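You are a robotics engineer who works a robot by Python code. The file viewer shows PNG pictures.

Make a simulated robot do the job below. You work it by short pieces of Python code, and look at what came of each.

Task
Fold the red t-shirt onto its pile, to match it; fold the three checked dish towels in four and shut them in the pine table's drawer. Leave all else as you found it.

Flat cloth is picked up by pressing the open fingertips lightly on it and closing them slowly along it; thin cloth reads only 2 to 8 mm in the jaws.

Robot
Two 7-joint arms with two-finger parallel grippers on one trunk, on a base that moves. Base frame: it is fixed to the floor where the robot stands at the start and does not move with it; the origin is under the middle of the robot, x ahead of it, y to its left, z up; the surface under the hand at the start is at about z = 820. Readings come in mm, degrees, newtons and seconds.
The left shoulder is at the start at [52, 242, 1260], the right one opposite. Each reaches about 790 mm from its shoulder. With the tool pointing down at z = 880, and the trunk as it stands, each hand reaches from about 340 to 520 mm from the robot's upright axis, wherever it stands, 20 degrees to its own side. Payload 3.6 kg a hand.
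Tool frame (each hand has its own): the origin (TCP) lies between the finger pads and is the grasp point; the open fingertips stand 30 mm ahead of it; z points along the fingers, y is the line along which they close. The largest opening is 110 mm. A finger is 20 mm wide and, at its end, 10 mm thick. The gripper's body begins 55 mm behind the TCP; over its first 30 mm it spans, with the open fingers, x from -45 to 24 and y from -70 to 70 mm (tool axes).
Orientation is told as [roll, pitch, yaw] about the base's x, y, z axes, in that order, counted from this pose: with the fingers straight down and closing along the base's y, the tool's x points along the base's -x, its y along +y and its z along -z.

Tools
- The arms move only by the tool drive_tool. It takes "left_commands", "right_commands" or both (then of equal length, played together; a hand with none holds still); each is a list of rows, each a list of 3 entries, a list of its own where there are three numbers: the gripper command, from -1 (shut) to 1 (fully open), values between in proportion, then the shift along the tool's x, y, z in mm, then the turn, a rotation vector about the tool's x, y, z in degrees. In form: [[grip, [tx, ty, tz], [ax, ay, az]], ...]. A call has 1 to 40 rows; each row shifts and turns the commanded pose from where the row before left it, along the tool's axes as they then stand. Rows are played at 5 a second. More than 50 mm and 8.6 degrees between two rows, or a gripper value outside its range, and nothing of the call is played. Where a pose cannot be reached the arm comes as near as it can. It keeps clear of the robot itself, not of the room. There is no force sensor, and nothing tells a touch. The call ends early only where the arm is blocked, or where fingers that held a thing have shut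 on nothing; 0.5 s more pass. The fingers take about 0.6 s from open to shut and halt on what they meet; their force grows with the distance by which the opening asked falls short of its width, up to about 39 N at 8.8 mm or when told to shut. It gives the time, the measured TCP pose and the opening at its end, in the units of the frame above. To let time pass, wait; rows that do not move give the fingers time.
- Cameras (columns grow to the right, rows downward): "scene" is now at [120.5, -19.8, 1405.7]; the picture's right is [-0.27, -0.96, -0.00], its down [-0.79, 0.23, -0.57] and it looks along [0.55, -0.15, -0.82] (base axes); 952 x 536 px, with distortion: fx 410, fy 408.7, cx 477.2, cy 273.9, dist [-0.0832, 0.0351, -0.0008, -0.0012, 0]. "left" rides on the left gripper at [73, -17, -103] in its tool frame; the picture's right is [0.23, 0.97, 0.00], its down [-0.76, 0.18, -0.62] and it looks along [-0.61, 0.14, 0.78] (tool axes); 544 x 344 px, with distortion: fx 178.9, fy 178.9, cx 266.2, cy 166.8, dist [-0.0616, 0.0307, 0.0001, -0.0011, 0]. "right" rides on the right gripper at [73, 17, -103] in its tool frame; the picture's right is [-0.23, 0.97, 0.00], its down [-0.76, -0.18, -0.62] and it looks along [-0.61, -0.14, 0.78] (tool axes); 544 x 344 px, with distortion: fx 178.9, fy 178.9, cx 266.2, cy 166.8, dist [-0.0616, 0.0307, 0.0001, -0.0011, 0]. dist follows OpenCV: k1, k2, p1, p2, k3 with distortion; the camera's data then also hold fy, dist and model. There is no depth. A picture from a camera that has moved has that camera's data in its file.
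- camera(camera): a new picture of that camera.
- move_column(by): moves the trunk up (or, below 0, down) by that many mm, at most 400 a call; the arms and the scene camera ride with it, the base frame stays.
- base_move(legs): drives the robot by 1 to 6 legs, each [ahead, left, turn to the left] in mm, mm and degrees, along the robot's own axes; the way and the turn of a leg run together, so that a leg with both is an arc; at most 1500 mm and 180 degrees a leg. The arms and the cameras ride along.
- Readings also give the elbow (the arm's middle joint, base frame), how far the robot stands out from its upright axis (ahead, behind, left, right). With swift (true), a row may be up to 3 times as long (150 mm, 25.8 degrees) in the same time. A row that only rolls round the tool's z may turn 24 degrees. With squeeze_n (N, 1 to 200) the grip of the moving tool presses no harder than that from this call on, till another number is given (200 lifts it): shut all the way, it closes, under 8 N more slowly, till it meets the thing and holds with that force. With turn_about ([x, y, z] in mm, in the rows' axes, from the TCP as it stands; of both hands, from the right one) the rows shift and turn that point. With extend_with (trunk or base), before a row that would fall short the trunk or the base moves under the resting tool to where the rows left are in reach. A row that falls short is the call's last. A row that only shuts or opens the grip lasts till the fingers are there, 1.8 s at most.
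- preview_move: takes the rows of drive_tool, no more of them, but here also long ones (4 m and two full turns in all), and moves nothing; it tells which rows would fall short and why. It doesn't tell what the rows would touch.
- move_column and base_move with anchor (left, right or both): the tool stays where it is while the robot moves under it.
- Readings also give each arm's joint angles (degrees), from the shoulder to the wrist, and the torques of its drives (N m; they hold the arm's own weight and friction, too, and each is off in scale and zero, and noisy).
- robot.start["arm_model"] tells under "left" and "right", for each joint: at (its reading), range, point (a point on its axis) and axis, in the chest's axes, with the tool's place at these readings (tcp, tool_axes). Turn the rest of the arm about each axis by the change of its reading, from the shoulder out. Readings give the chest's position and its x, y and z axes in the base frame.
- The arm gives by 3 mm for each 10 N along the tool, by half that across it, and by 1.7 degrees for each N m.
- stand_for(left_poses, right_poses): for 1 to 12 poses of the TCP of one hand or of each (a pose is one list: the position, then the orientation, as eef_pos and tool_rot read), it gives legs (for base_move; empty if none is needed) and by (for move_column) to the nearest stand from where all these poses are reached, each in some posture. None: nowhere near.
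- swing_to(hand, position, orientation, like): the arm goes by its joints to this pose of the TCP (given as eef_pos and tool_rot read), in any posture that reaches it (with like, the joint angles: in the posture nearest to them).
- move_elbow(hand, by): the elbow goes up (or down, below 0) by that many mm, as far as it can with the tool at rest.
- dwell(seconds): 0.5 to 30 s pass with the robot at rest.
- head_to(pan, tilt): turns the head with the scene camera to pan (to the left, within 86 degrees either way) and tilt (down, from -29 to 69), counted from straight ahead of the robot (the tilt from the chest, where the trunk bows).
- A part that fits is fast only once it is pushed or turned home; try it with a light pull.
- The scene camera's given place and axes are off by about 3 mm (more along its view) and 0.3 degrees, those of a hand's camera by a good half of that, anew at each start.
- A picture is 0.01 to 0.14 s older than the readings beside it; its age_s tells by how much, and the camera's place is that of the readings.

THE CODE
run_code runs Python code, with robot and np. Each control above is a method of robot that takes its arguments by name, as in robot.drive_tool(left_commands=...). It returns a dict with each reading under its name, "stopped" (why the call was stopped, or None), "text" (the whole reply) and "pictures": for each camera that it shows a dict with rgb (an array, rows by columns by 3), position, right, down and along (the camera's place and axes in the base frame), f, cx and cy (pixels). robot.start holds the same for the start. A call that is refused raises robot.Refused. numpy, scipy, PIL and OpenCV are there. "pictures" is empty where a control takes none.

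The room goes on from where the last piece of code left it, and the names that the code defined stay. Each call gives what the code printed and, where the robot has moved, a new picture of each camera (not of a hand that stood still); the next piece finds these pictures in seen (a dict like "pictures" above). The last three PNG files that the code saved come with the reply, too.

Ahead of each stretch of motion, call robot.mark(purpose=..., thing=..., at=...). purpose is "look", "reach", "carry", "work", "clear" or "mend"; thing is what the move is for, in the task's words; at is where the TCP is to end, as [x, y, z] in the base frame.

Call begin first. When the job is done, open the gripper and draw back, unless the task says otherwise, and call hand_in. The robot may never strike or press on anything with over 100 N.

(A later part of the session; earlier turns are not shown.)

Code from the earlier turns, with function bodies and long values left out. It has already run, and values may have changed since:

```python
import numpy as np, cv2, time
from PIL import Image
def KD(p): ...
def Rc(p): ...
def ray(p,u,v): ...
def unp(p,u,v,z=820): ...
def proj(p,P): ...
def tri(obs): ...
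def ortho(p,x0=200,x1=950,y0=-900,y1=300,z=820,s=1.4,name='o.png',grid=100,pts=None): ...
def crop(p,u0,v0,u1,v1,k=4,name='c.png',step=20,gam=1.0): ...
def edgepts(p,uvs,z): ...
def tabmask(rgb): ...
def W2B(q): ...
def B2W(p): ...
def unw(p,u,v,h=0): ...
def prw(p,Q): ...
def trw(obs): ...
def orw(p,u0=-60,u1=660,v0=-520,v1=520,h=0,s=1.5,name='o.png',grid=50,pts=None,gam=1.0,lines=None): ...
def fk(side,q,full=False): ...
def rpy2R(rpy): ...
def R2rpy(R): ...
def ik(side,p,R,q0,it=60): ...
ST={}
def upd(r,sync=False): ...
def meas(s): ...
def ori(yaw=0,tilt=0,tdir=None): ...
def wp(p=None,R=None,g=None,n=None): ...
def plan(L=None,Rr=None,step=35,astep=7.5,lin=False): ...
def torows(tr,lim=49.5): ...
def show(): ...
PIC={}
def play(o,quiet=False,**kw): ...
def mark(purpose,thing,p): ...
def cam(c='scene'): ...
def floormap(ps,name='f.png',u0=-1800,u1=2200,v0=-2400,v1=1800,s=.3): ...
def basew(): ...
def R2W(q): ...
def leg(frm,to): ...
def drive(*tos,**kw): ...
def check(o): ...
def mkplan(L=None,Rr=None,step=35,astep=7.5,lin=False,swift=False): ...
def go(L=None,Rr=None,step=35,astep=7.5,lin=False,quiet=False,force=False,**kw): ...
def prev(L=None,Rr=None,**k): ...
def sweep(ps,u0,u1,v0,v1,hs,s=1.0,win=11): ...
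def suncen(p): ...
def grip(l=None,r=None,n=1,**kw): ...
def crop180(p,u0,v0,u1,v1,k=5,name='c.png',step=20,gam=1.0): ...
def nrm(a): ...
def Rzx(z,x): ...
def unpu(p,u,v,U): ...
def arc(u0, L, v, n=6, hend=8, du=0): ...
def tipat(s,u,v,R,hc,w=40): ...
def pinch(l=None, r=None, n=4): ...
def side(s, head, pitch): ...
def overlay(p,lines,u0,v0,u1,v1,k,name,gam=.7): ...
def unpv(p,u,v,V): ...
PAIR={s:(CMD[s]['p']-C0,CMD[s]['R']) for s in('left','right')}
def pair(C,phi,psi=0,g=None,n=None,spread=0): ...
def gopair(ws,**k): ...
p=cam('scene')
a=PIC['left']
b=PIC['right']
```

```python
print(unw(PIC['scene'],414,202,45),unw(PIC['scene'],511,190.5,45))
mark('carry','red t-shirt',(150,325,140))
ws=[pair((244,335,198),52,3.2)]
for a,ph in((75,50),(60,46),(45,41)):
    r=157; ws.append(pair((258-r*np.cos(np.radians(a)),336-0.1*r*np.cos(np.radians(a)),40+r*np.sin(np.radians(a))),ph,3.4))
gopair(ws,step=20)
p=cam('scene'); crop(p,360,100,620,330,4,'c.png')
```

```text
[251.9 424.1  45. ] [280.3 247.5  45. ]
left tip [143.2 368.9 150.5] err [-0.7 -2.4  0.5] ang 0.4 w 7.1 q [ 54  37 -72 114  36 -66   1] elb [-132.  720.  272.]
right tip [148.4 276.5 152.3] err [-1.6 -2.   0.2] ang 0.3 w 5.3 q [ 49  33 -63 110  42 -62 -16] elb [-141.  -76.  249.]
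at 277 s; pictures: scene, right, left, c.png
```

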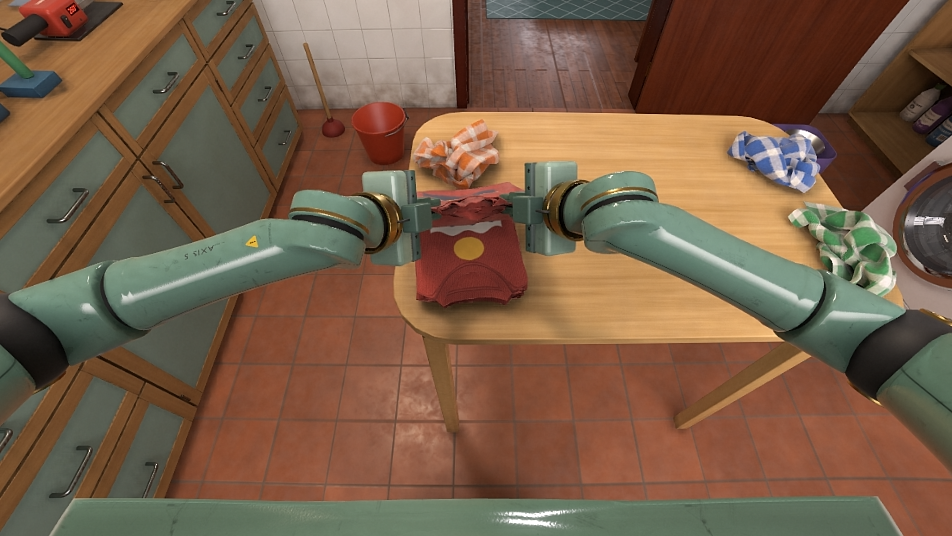

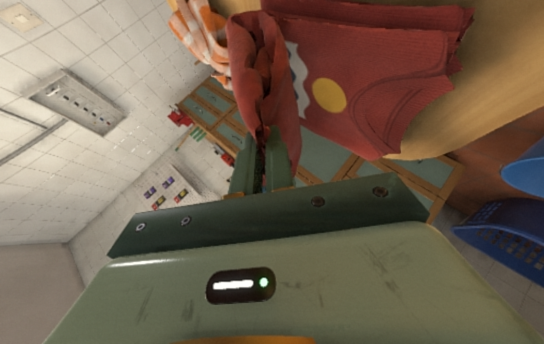

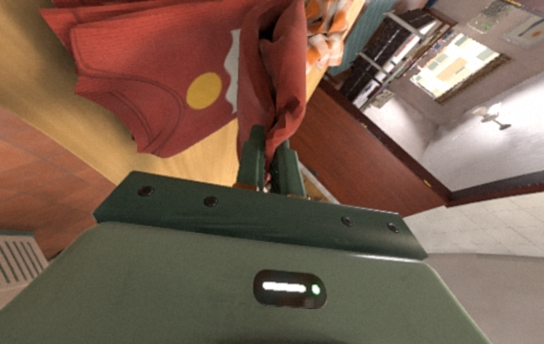

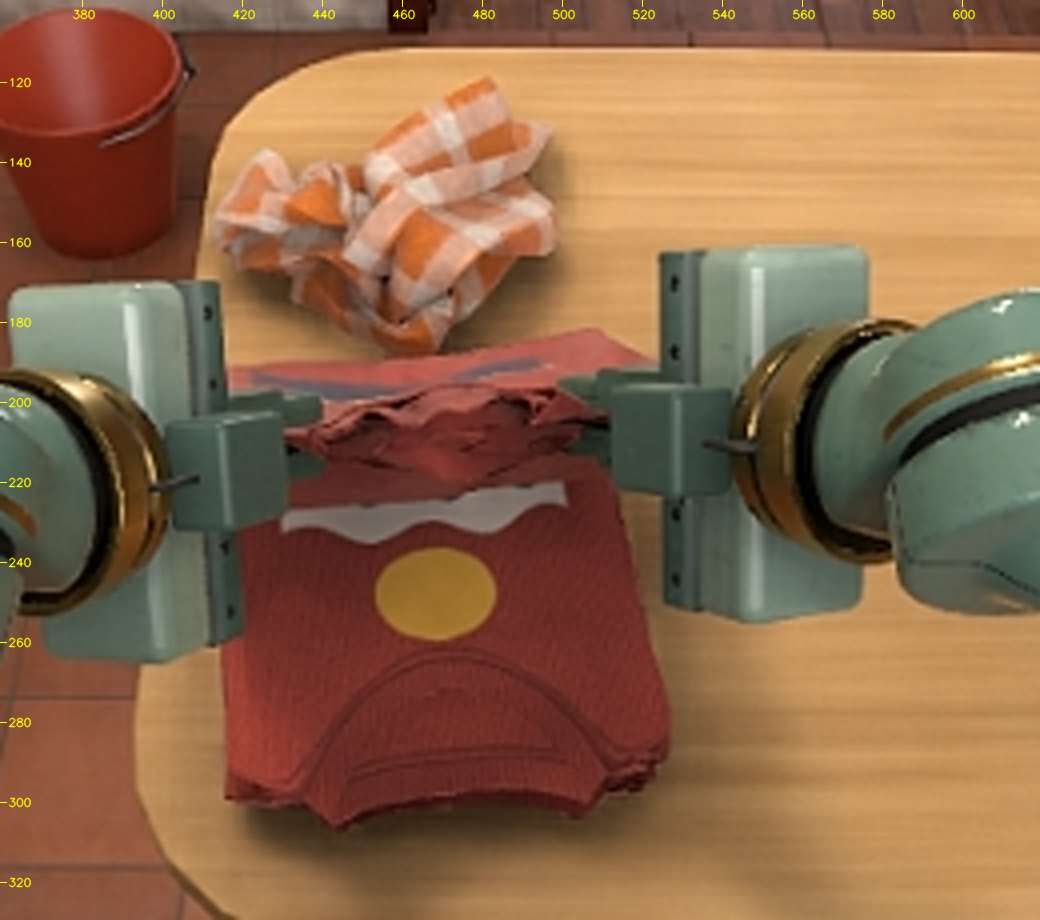

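```python
print(unw(PIC['scene'],508,182,55),unw(PIC['scene'],418,191,55))
mark('carry','red t-shirt',(102,321,52))
ws=[pair((122,323,119),36,3.4),pair((106,322,82),32,3.4),pair((102,321,54),30,3.4)]
gopair(ws,step=18)
p=cam('scene'); crop(p,360,100,620,330,4,'c.png')
orw(p,-20,360,160,480,h=48,s=3,name='o.png',pts=[(55,403),(78,232),(256,425),(273,256),(155,325)])
```

```text
[292.2 252.9  55. ] [269.7 417.   55. ]
left tip [ 97.7 364.3  55.8] err [-1.5 -3.1  2.9] ang 0.7 w 7.1 q [ 35  35 -75 108  -7 -54  11] elb [-196.  710.  208.]
right tip [101.6 273.3  57.2] err [-3.3 -1.3  2. ] ang 0.5 w 5.3 q [ 28  32 -62 106   1 -41 -14] elb [-222.  -73.  188.]
at 279 s; pictures: scene, right, left, c.png, o.png
```

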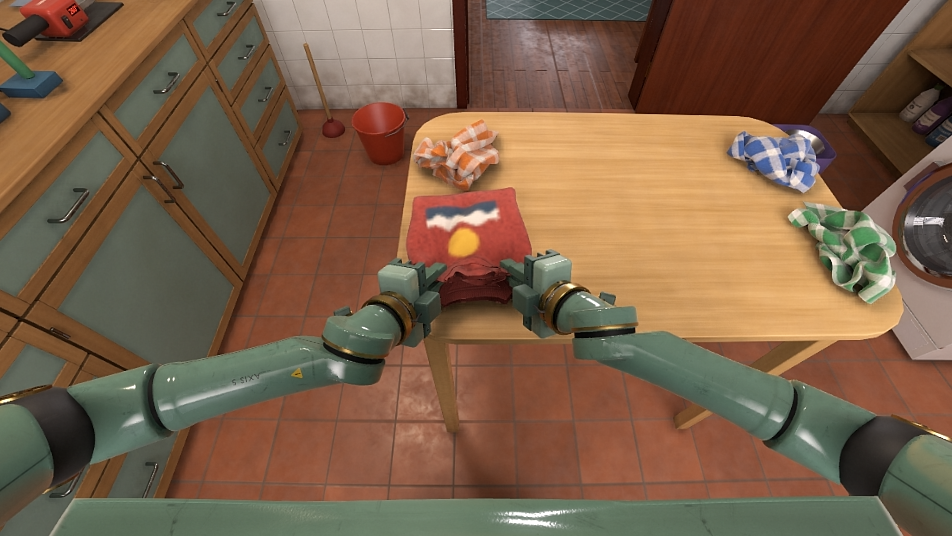

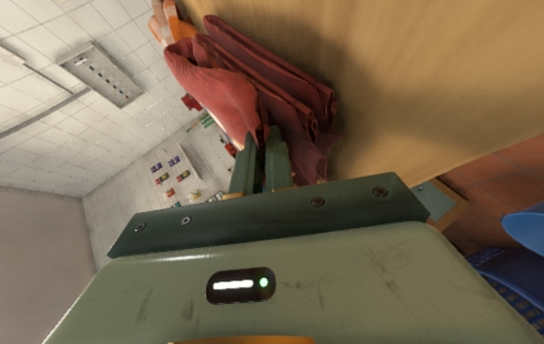

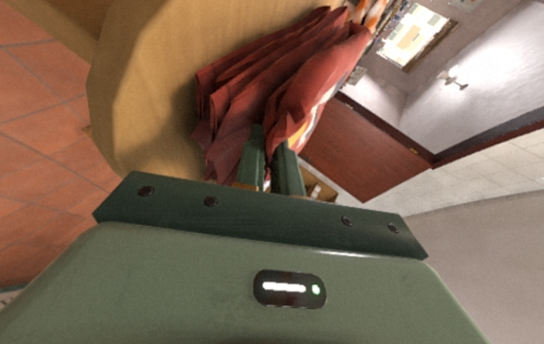

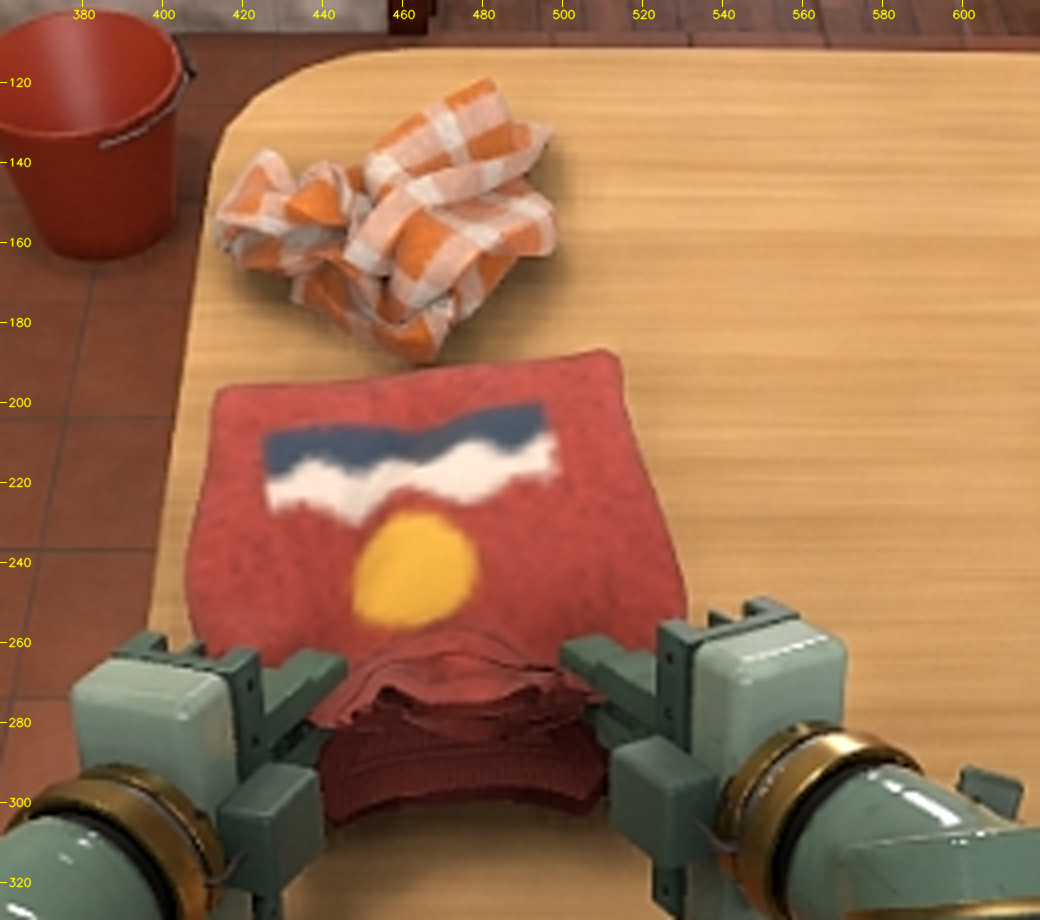

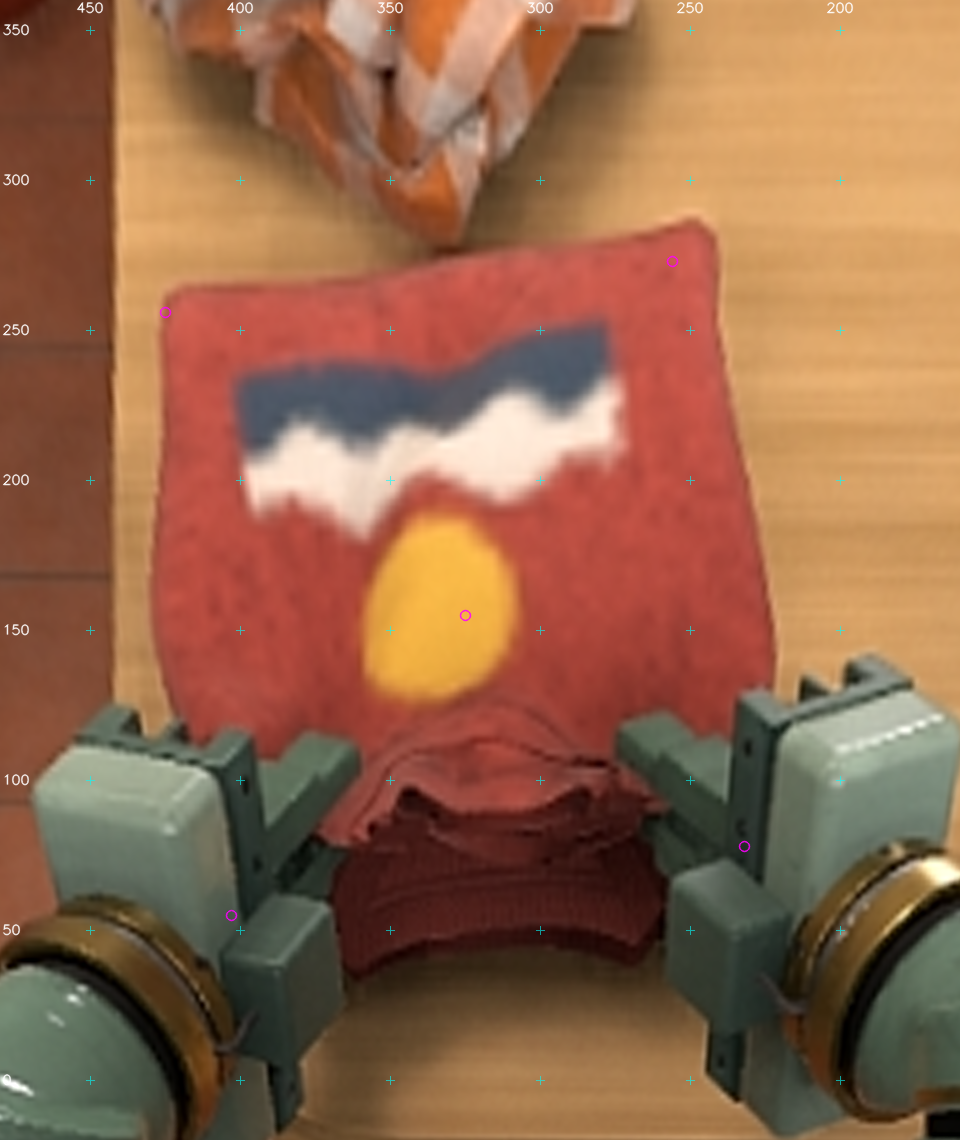

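```python
mark('carry','red t-shirt',(90,321,57))
gopair([pair((90,321,58),30,3.6,n=2)],step=10,quiet=True)
mark('clear','red t-shirt',(10,320,110))
gopair([pair((90,321,58),30,3.6,g=18,n=2),pair((62,319,60),30,3.6,g=20,spread=10),pair((30,317,72),30,3.6,g=24,spread=30),pair((0,315,130),30,3.6,g=40,spread=80)],step=20)
p=cam('scene'); crop(p,360,100,620,330,4,'c.png')
orw(p,-20,360,160,480,h=50,s=3,name='o.png',pts=[(55,403),(78,232),(256,425),(273,256),(155,325)])
```

```text
left tip [ -8.1 439.2 128.2] err [-0.1 -2.1 -0.7] ang 0.1 w 40.1 q [ 25  57 -72 140  -6 -65  14] elb [-265.  801.  261.]
right tip [  7.3 187.7 130.3] err [-0.7 -1.1 -0.8] ang 0.4 w 40.1 q [ 15  56 -54 136   3 -48  -8] elb [-293. -174.  250.]
at 284 s; pictures: scene, right, left, c.png, o.png
```

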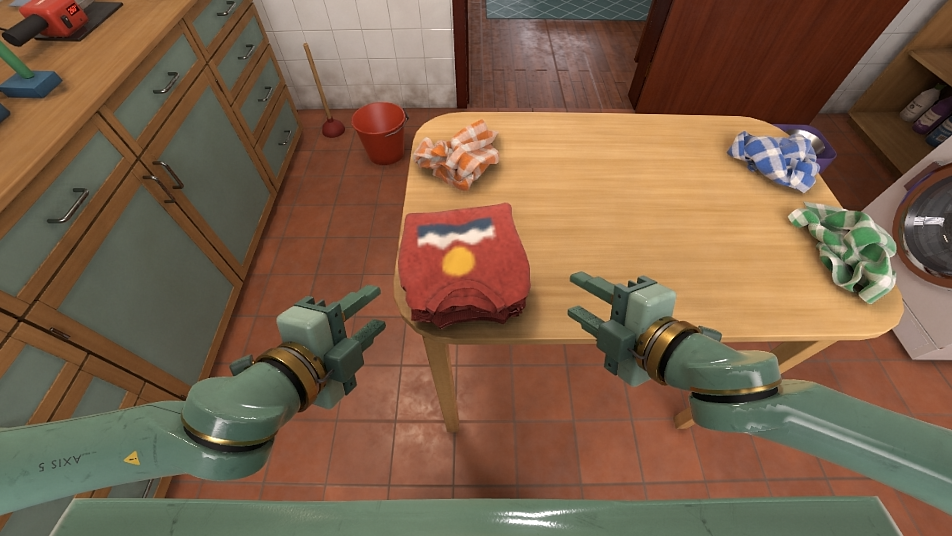

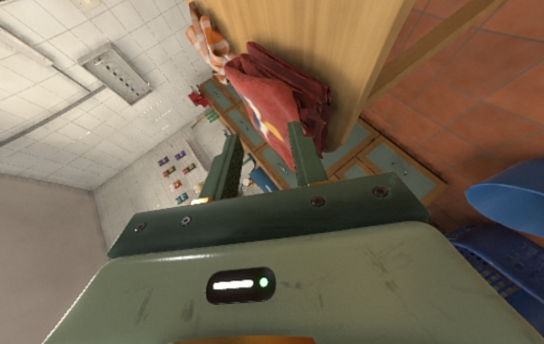

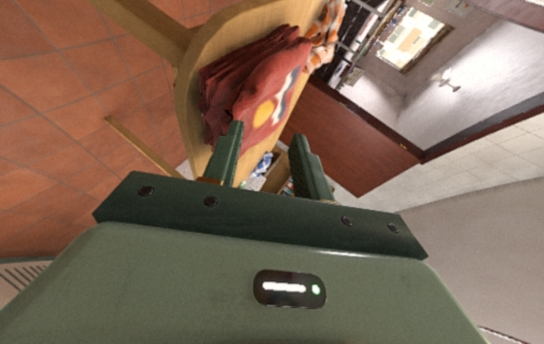

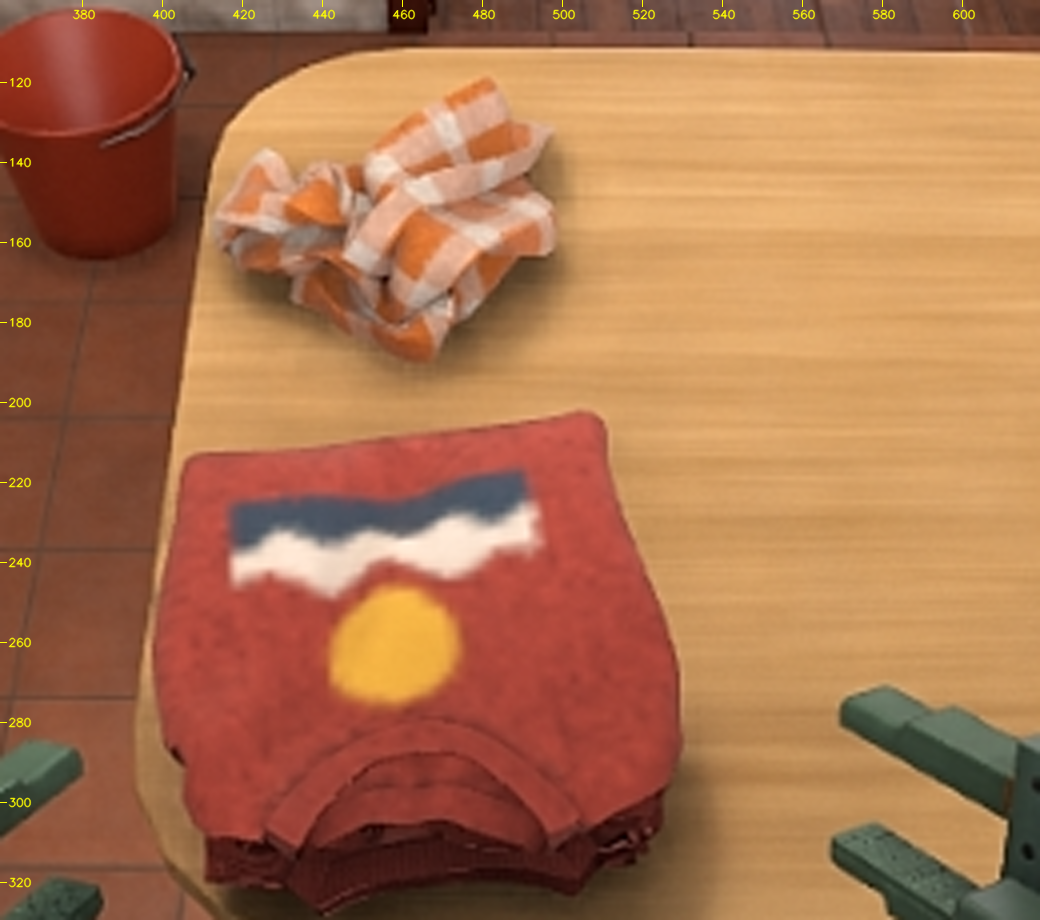

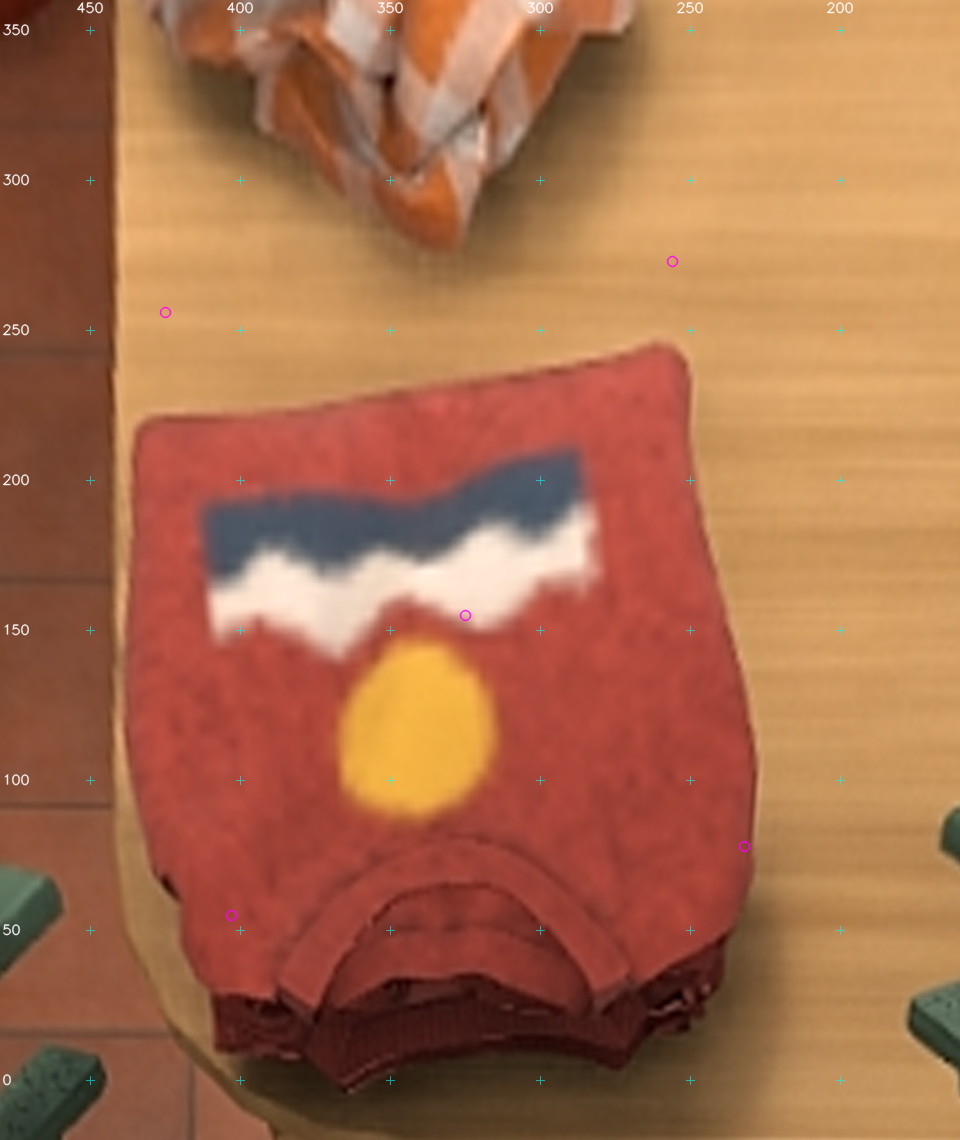

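```python
p=PIC['scene']
for a,b in (((445,306),(440,327.5)),((506,303),(504,322.5)),((416,299),(411,320)),((526,289),(524,307))):
    print(unw(p,*a,28),unw(p,*b,28))
L=cam('left');Rr=cam('right')
crop180(L,170,0,360,190,5,'l.png',gam=.7); crop180(Rr,170,0,360,190,5,'r.png',gam=.7)
crop(p,380,190,550,340,6,'c.png',gam=.6)
```

```text
[ 45.5 360.9  28. ] [  8.3 367.   28. ]
[ 50.4 265.8  28. ] [ 16.3 270.3  28. ]
[ 58.3 407.   28. ] [ 21.1 411.8  28. ]
[ 76.1 232.7  28. ] [ 43.1 238.1  28. ]
at 284 s; pictures: l.png, r.png, c.png
```

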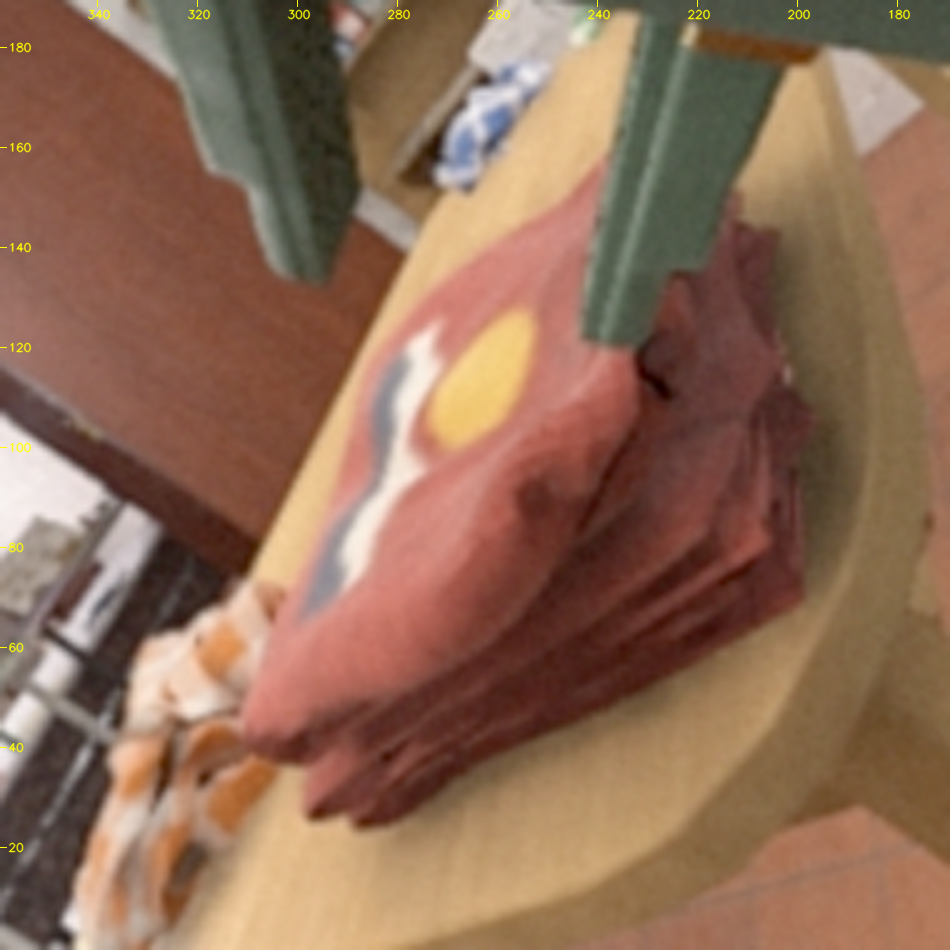

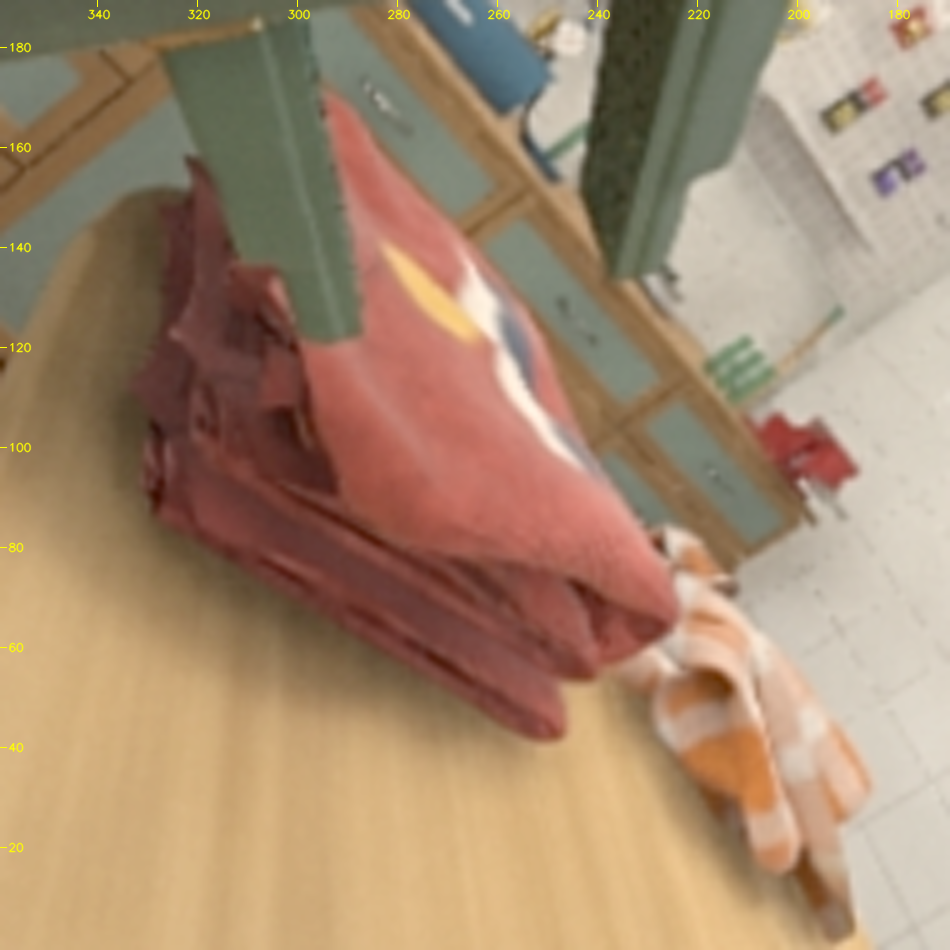

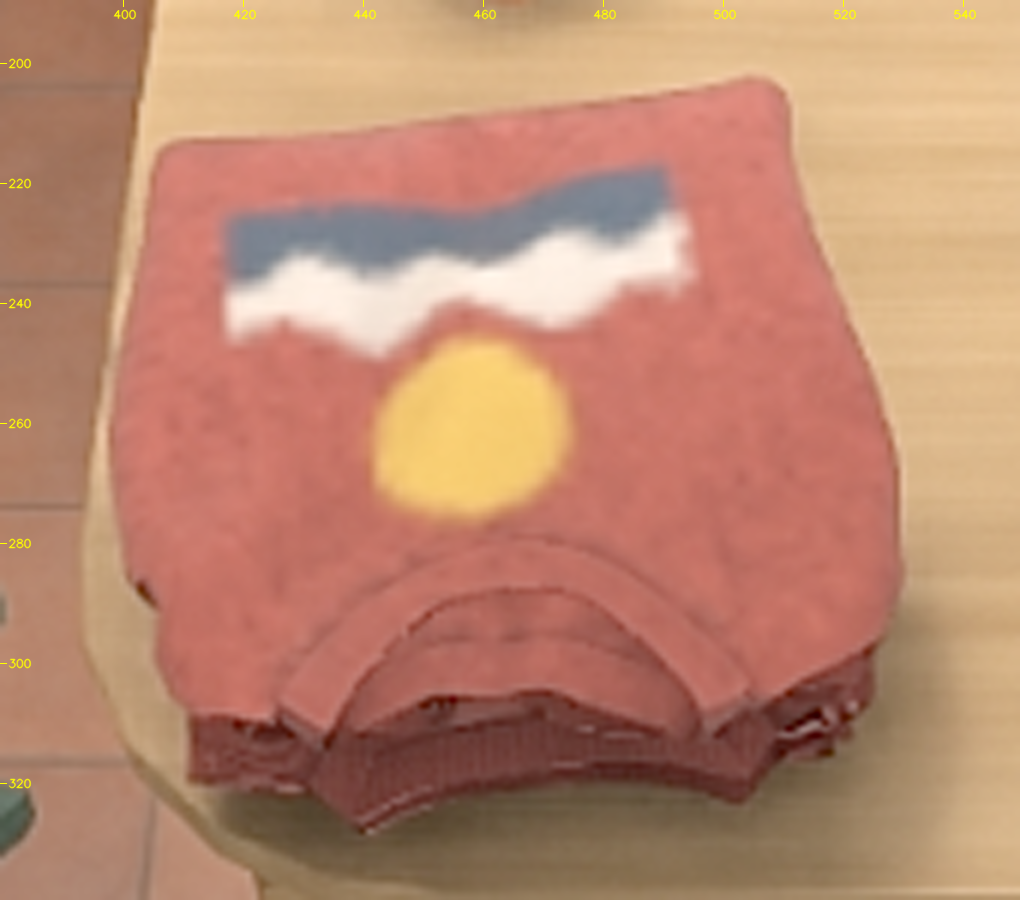

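```python
print('sun',trw([(p,458,261),(L,263,113),(Rr,273,131)]))
print('print FL',trw([(p,417,225),(L,299,65)]))
print('print FR',trw([(p,490,217),(Rr,242,95)]))
print('fold corner L',trw([(p,406,214),(L,310,46)]))
print('fold corner R',trw([(p,509,204),(Rr,224,68)]))
print('pile near-left',trw([(p,411,320),(L,207,81)]), trw([(p,411,320),(L,199,70)]))
for h in (45,55,65): print(h,unw(p,397.5,264,h),unw(p,529.5,277,h),unw(p,406,214,h),unw(p,510,205,h))
```

```text
sun (array([102.3, 341.9,  74. ]), array([3.4, 2.4, 3.5]))
print FL (array([168.1, 407.8,  78.2]), array([0.2, 0.2]))
print FR (array([172.6, 290.9,  88.5]), array([2.6, 2.6]))
fold corner L (array([194.3, 428.1,  75.2]), array([0.9, 0.9]))
fold corner R (array([207. , 256.7,  86.9]), array([1., 1.]))
pile near-left (array([ 24.5, 413. ,  26.3]), array([2.4, 2.4])) (array([ 31.1, 415.2,  10. ]), array([0.6, 0.6]))
45 [114.1 439.3  45. ] [ 87.9 228.   45. ] [222.7 435.7  45. ] [243.5 251.1  45. ]
55 [107.  436.9  55. ] [ 81.3 229.6  55. ] [213.6 433.5  55. ] [234.  252.2  55. ]
65 [ 99.9 434.6  65. ] [ 74.6 231.1  65. ] [204.5 431.2  65. ] [224.5 253.3  65. ]
at 284 s; pictures: none, as the robot has not moved
```

```python
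mark('mend','pile of t-shirts',(43,313,17))
gopair([pair((-22,318,45),30,3.2,g=0,spread=12),pair((-10,317,18),30,3.2,g=0,spread=3)],step=30,quiet=True)
gopair([pair((43,313,17),30,3.2,g=0,spread=3)],step=12)
p=cam('scene'); crop(p,380,170,550,340,6,'c.png',gam=.7)
```

```text
left tip [ 39.3 360.5  17. ] err [-0.9 -1.9  1.1] ang 0.2 w 0.0 q [ 26  35 -76 109 -19 -54  16] elb [-235.  710.  188.]
right tip [ 44.9 262.8  17.9] err [-0.9 -0.8 -0.2] ang 0.4 w 0.0 q [ 17  34 -61 108 -13 -38  -9] elb [-272.  -83.  175.]
at 287 s; pictures: scene, right, left, c.png
```

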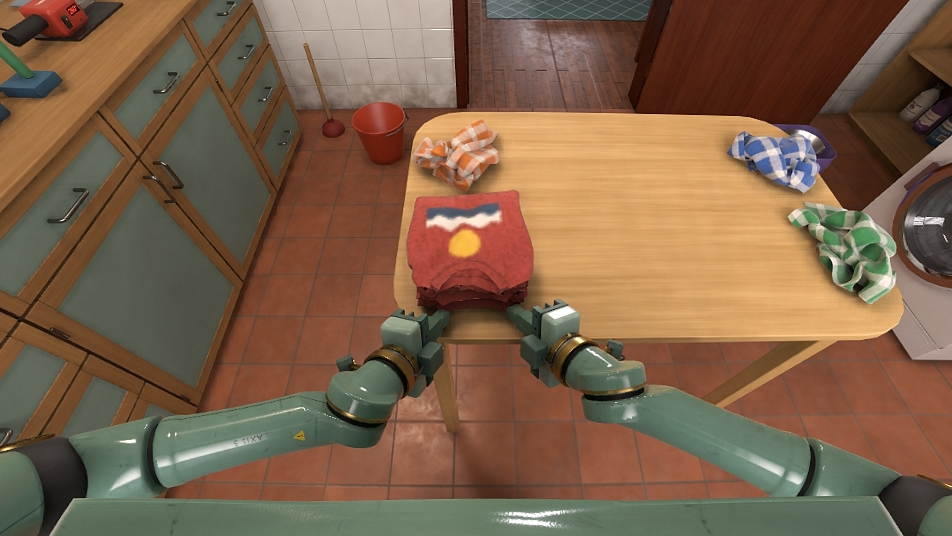

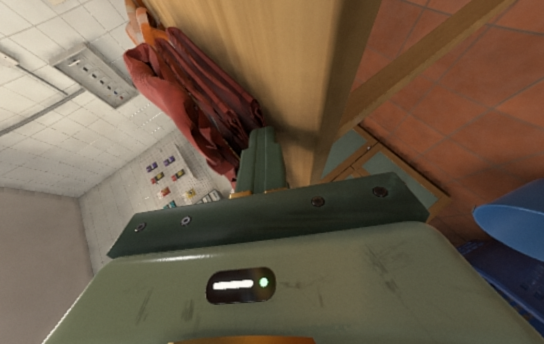

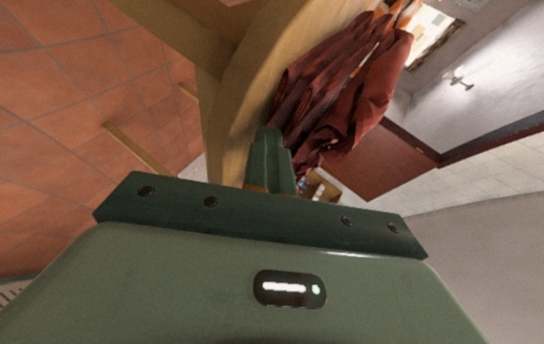

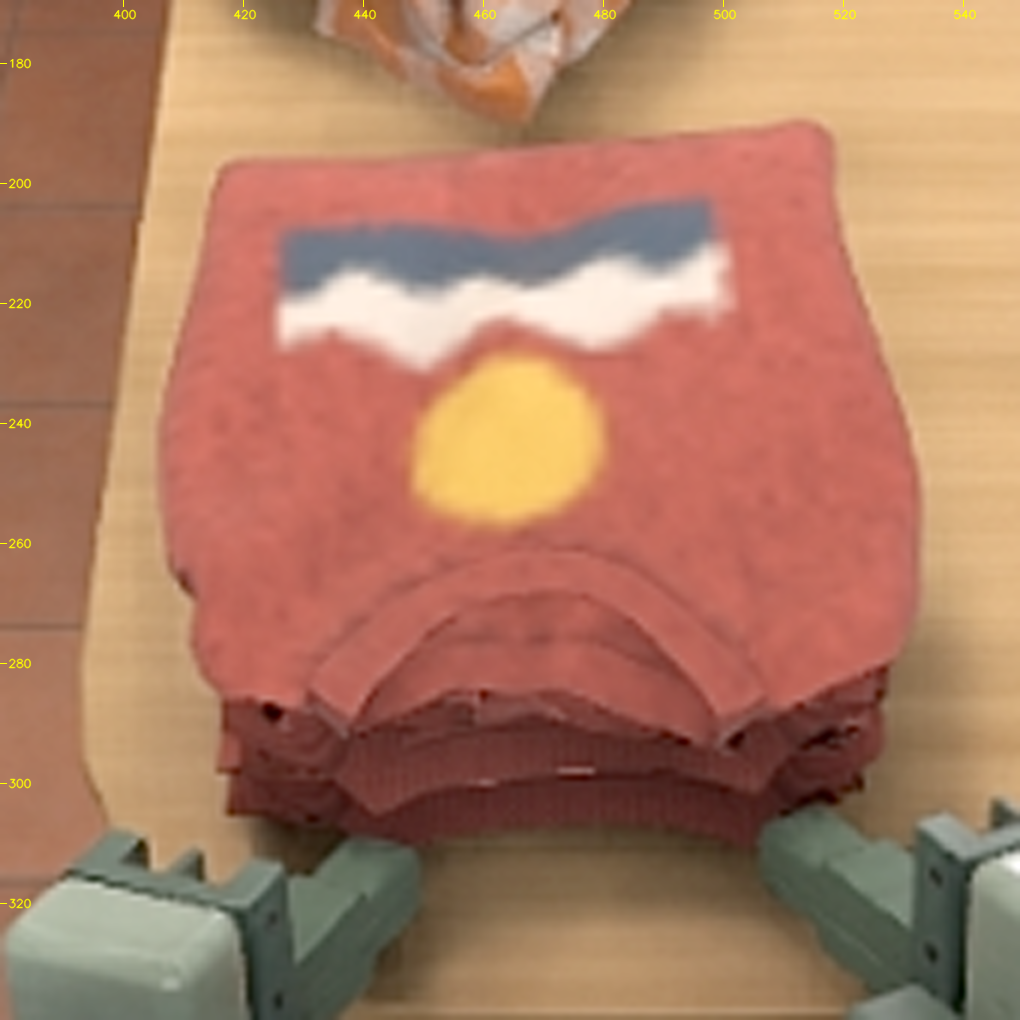

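```python
L=cam('left');Rr=cam('right');p=PIC['scene']
def upright(pic,name,look,f=500,size=(900,600)):
    # virtual upright camera at the same place, looking at the W point 'look'
    c=B2W(np.array(pic['position'],float)); z=nrm(np.array(look,float)-c); x=nrm(np.cross(z,[0,0,1.])); y=np.cross(z,x)
    W,H=size; X,Y=np.meshgrid((np.arange(W)-W/2)/f,(np.arange(H)-H/2)/f)
    D=z[None]+X.reshape(-1,1)*x+Y.reshape(-1,1)*y
    uv=prw(pic,c+200*D).astype(np.float32)
    im=cv2.remap(pic['rgb'],uv[:,0].reshape(H,W),uv[:,1].reshape(H,W),cv2.INTER_CUBIC)
    im=(255*(im/255.)**.7).astype(np.uint8)
    if name: Image.fromarray(im).save(name)
    return im,(c,x,y,z,f,W,H)
def vproj(V,Q):
    c,x,y,z,f,W,H=V; d=np.atleast_2d(Q)-c; return np.stack([d@x/(d@z)*f+W/2,d@y/(d@z)*f+H/2],1)
ims=[]
for pic in (L,Rr):
    im,V=upright(pic,None,(160,329,40),f=800,size=(1000,520)); im=im.copy()
    for h,col in((33,(0,255,0)),(70,(255,255,0))):
        Q=np.array([(55,403,h),(78,232,h),(273,256,h),(256,425,h)],float)
        cv2.polylines(im,[np.round(vproj(V,Q)).astype(np.int32)],True,col,1,cv2.LINE_AA)
    ims.append(im); print(V[0])
Image.fromarray(np.vstack(ims)).save('h.png')
```

```text
[-52.4 479.2  46. ]
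[-30.9 134.5  45.8]
at 287 s; pictures: h.png
```

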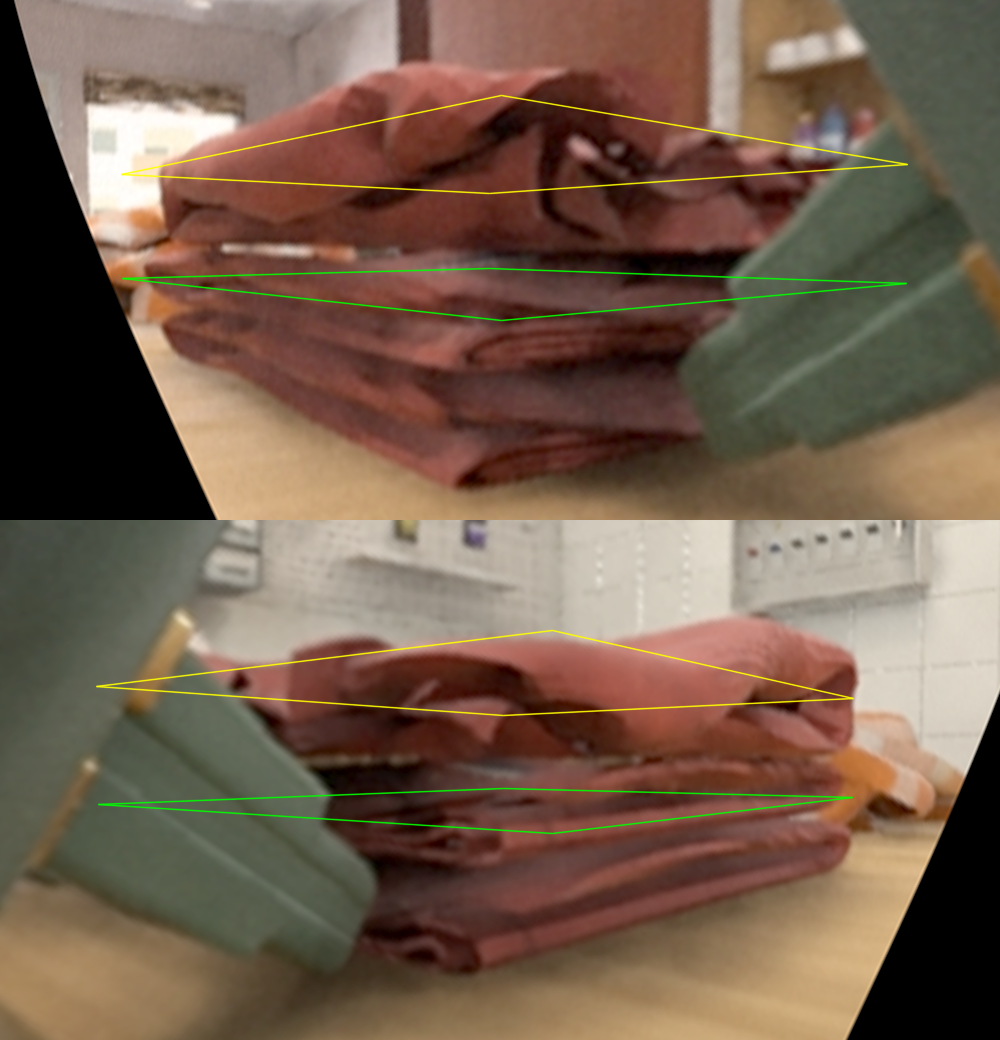

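```python
mark('work','red t-shirt',(208,335,68))
ws=[pair((20,313,40),31,3.2,g=0,spread=3),pair((30,316,115),38,3.2,spread=0),pair((130,327,140),44,3.2,spread=-4),pair((208,335,118),45,3.2,spread=-5)]
gopair(ws,step=35,quiet=True)
gopair([pair((208,335,68),45,3.2,spread=-5),pair((208,335,68),45,3.2,spread=-5,n=2)],step=16)
p=cam('scene'); crop(p,360,150,580,340,4,'c.png',gam=.7)
```

```text
left tip [205.6 374.2  66.7] err [ 0.2 -2.2 -0.2] ang 0.3 w 0.0 q [ 51  29 -69  89  37 -47 -17] elb [-126.  680.  247.]
right tip [210.4 291.9  69.1] err [-0.3 -1.7  0. ] ang 0.2 w 0.0 q [ 48  21 -61  82  45 -48 -35] elb [-127.  -18.  228.]
at 291 s; pictures: scene, right, left, c.png
```

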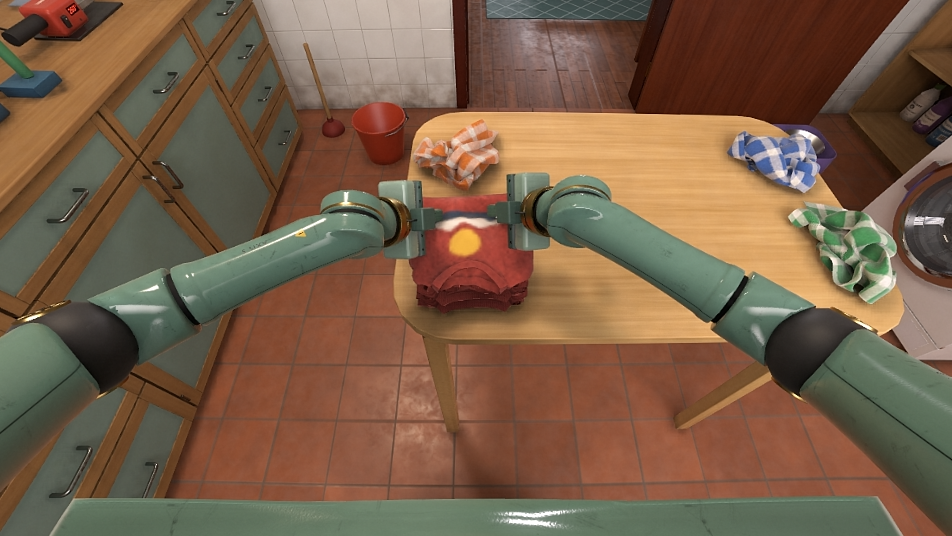

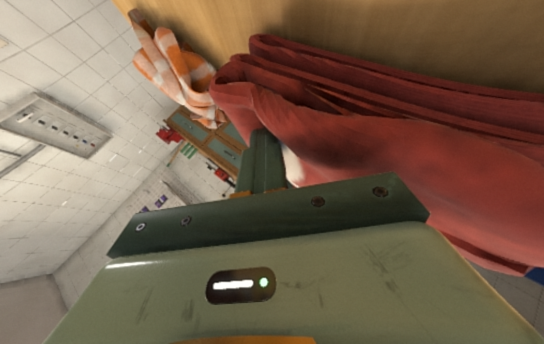

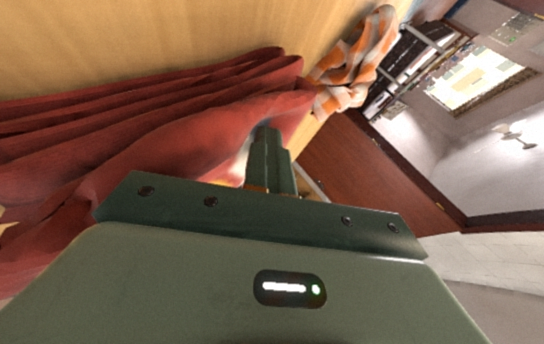

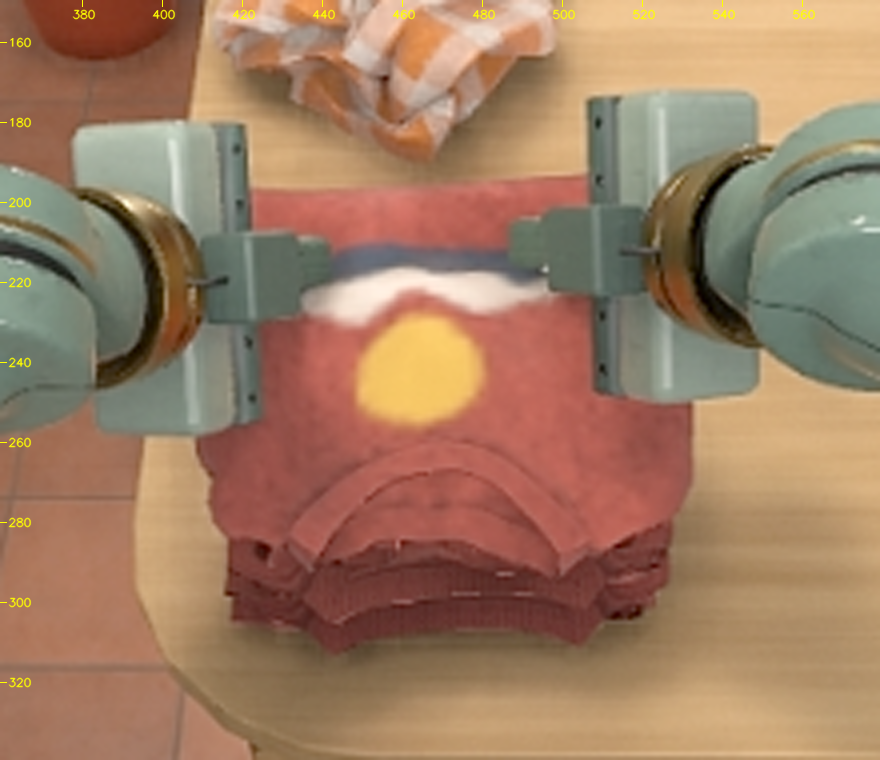

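```python
mark('clear','red t-shirt',(-40,316,125))
ws=[pair((206,335,125),45,3.2,spread=-3),pair((120,328,150),42,2,spread=50,g=30),pair((-40,316,125),33,0,spread=165,g=60)]
gopair(ws,step=35)
p=cam('scene'); crop(p,380,170,550,340,6,'c.png',gam=.7); PS=p
L=PIC['left'];Rr=PIC['right']
ims=[]
for pic in (L,Rr):
    im,V=upright(pic,None,(160,329,40),f=1100,size=(1000,520)); im=im.copy()
    for h,col in((46,(0,255,0)),(75,(255,255,0))):
        Q=np.array([(55,403,h),(78,232,h),(273,256,h),(256,425,h)],float)
        cv2.polylines(im,[np.round(vproj(V,Q)).astype(np.int32)],True,col,1,cv2.LINE_AA)
    ims.append(im); print(V[0])
Image.fromarray(np.vstack(ims)).save('h.png')
mark('look','pine table',(-40,316,125))
upd(robot.head_to(pan=-70,tilt=42)); p=cam('scene')
orw(p,-1400,2000,-2200,600,h=-820,s=.32,name='o.png',grid=200)
print(ST['stands out'])
```

```text
left tip [-40.5 525.6 124.4] err [-0.4 -1.9  0.5] ang 0.1 w 60.0 q [  9  80 -59 141 -22 -41  23] elb [-318.  857.  360.]
right tip [-41.3 103.6 126.1] err [-1.4 -0.9 -0. ] ang 0.3 w 59.7 q [-10  75 -37 142 -14 -38  10] elb [-347. -225.  337.]
[-52.4 479.2  46. ]
[-30.9 134.5  45.8]
[380.0, 300.0, 610.0, 610.0]
at 296 s; pictures: scene, right, left, c.png, h.png, o.png
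```

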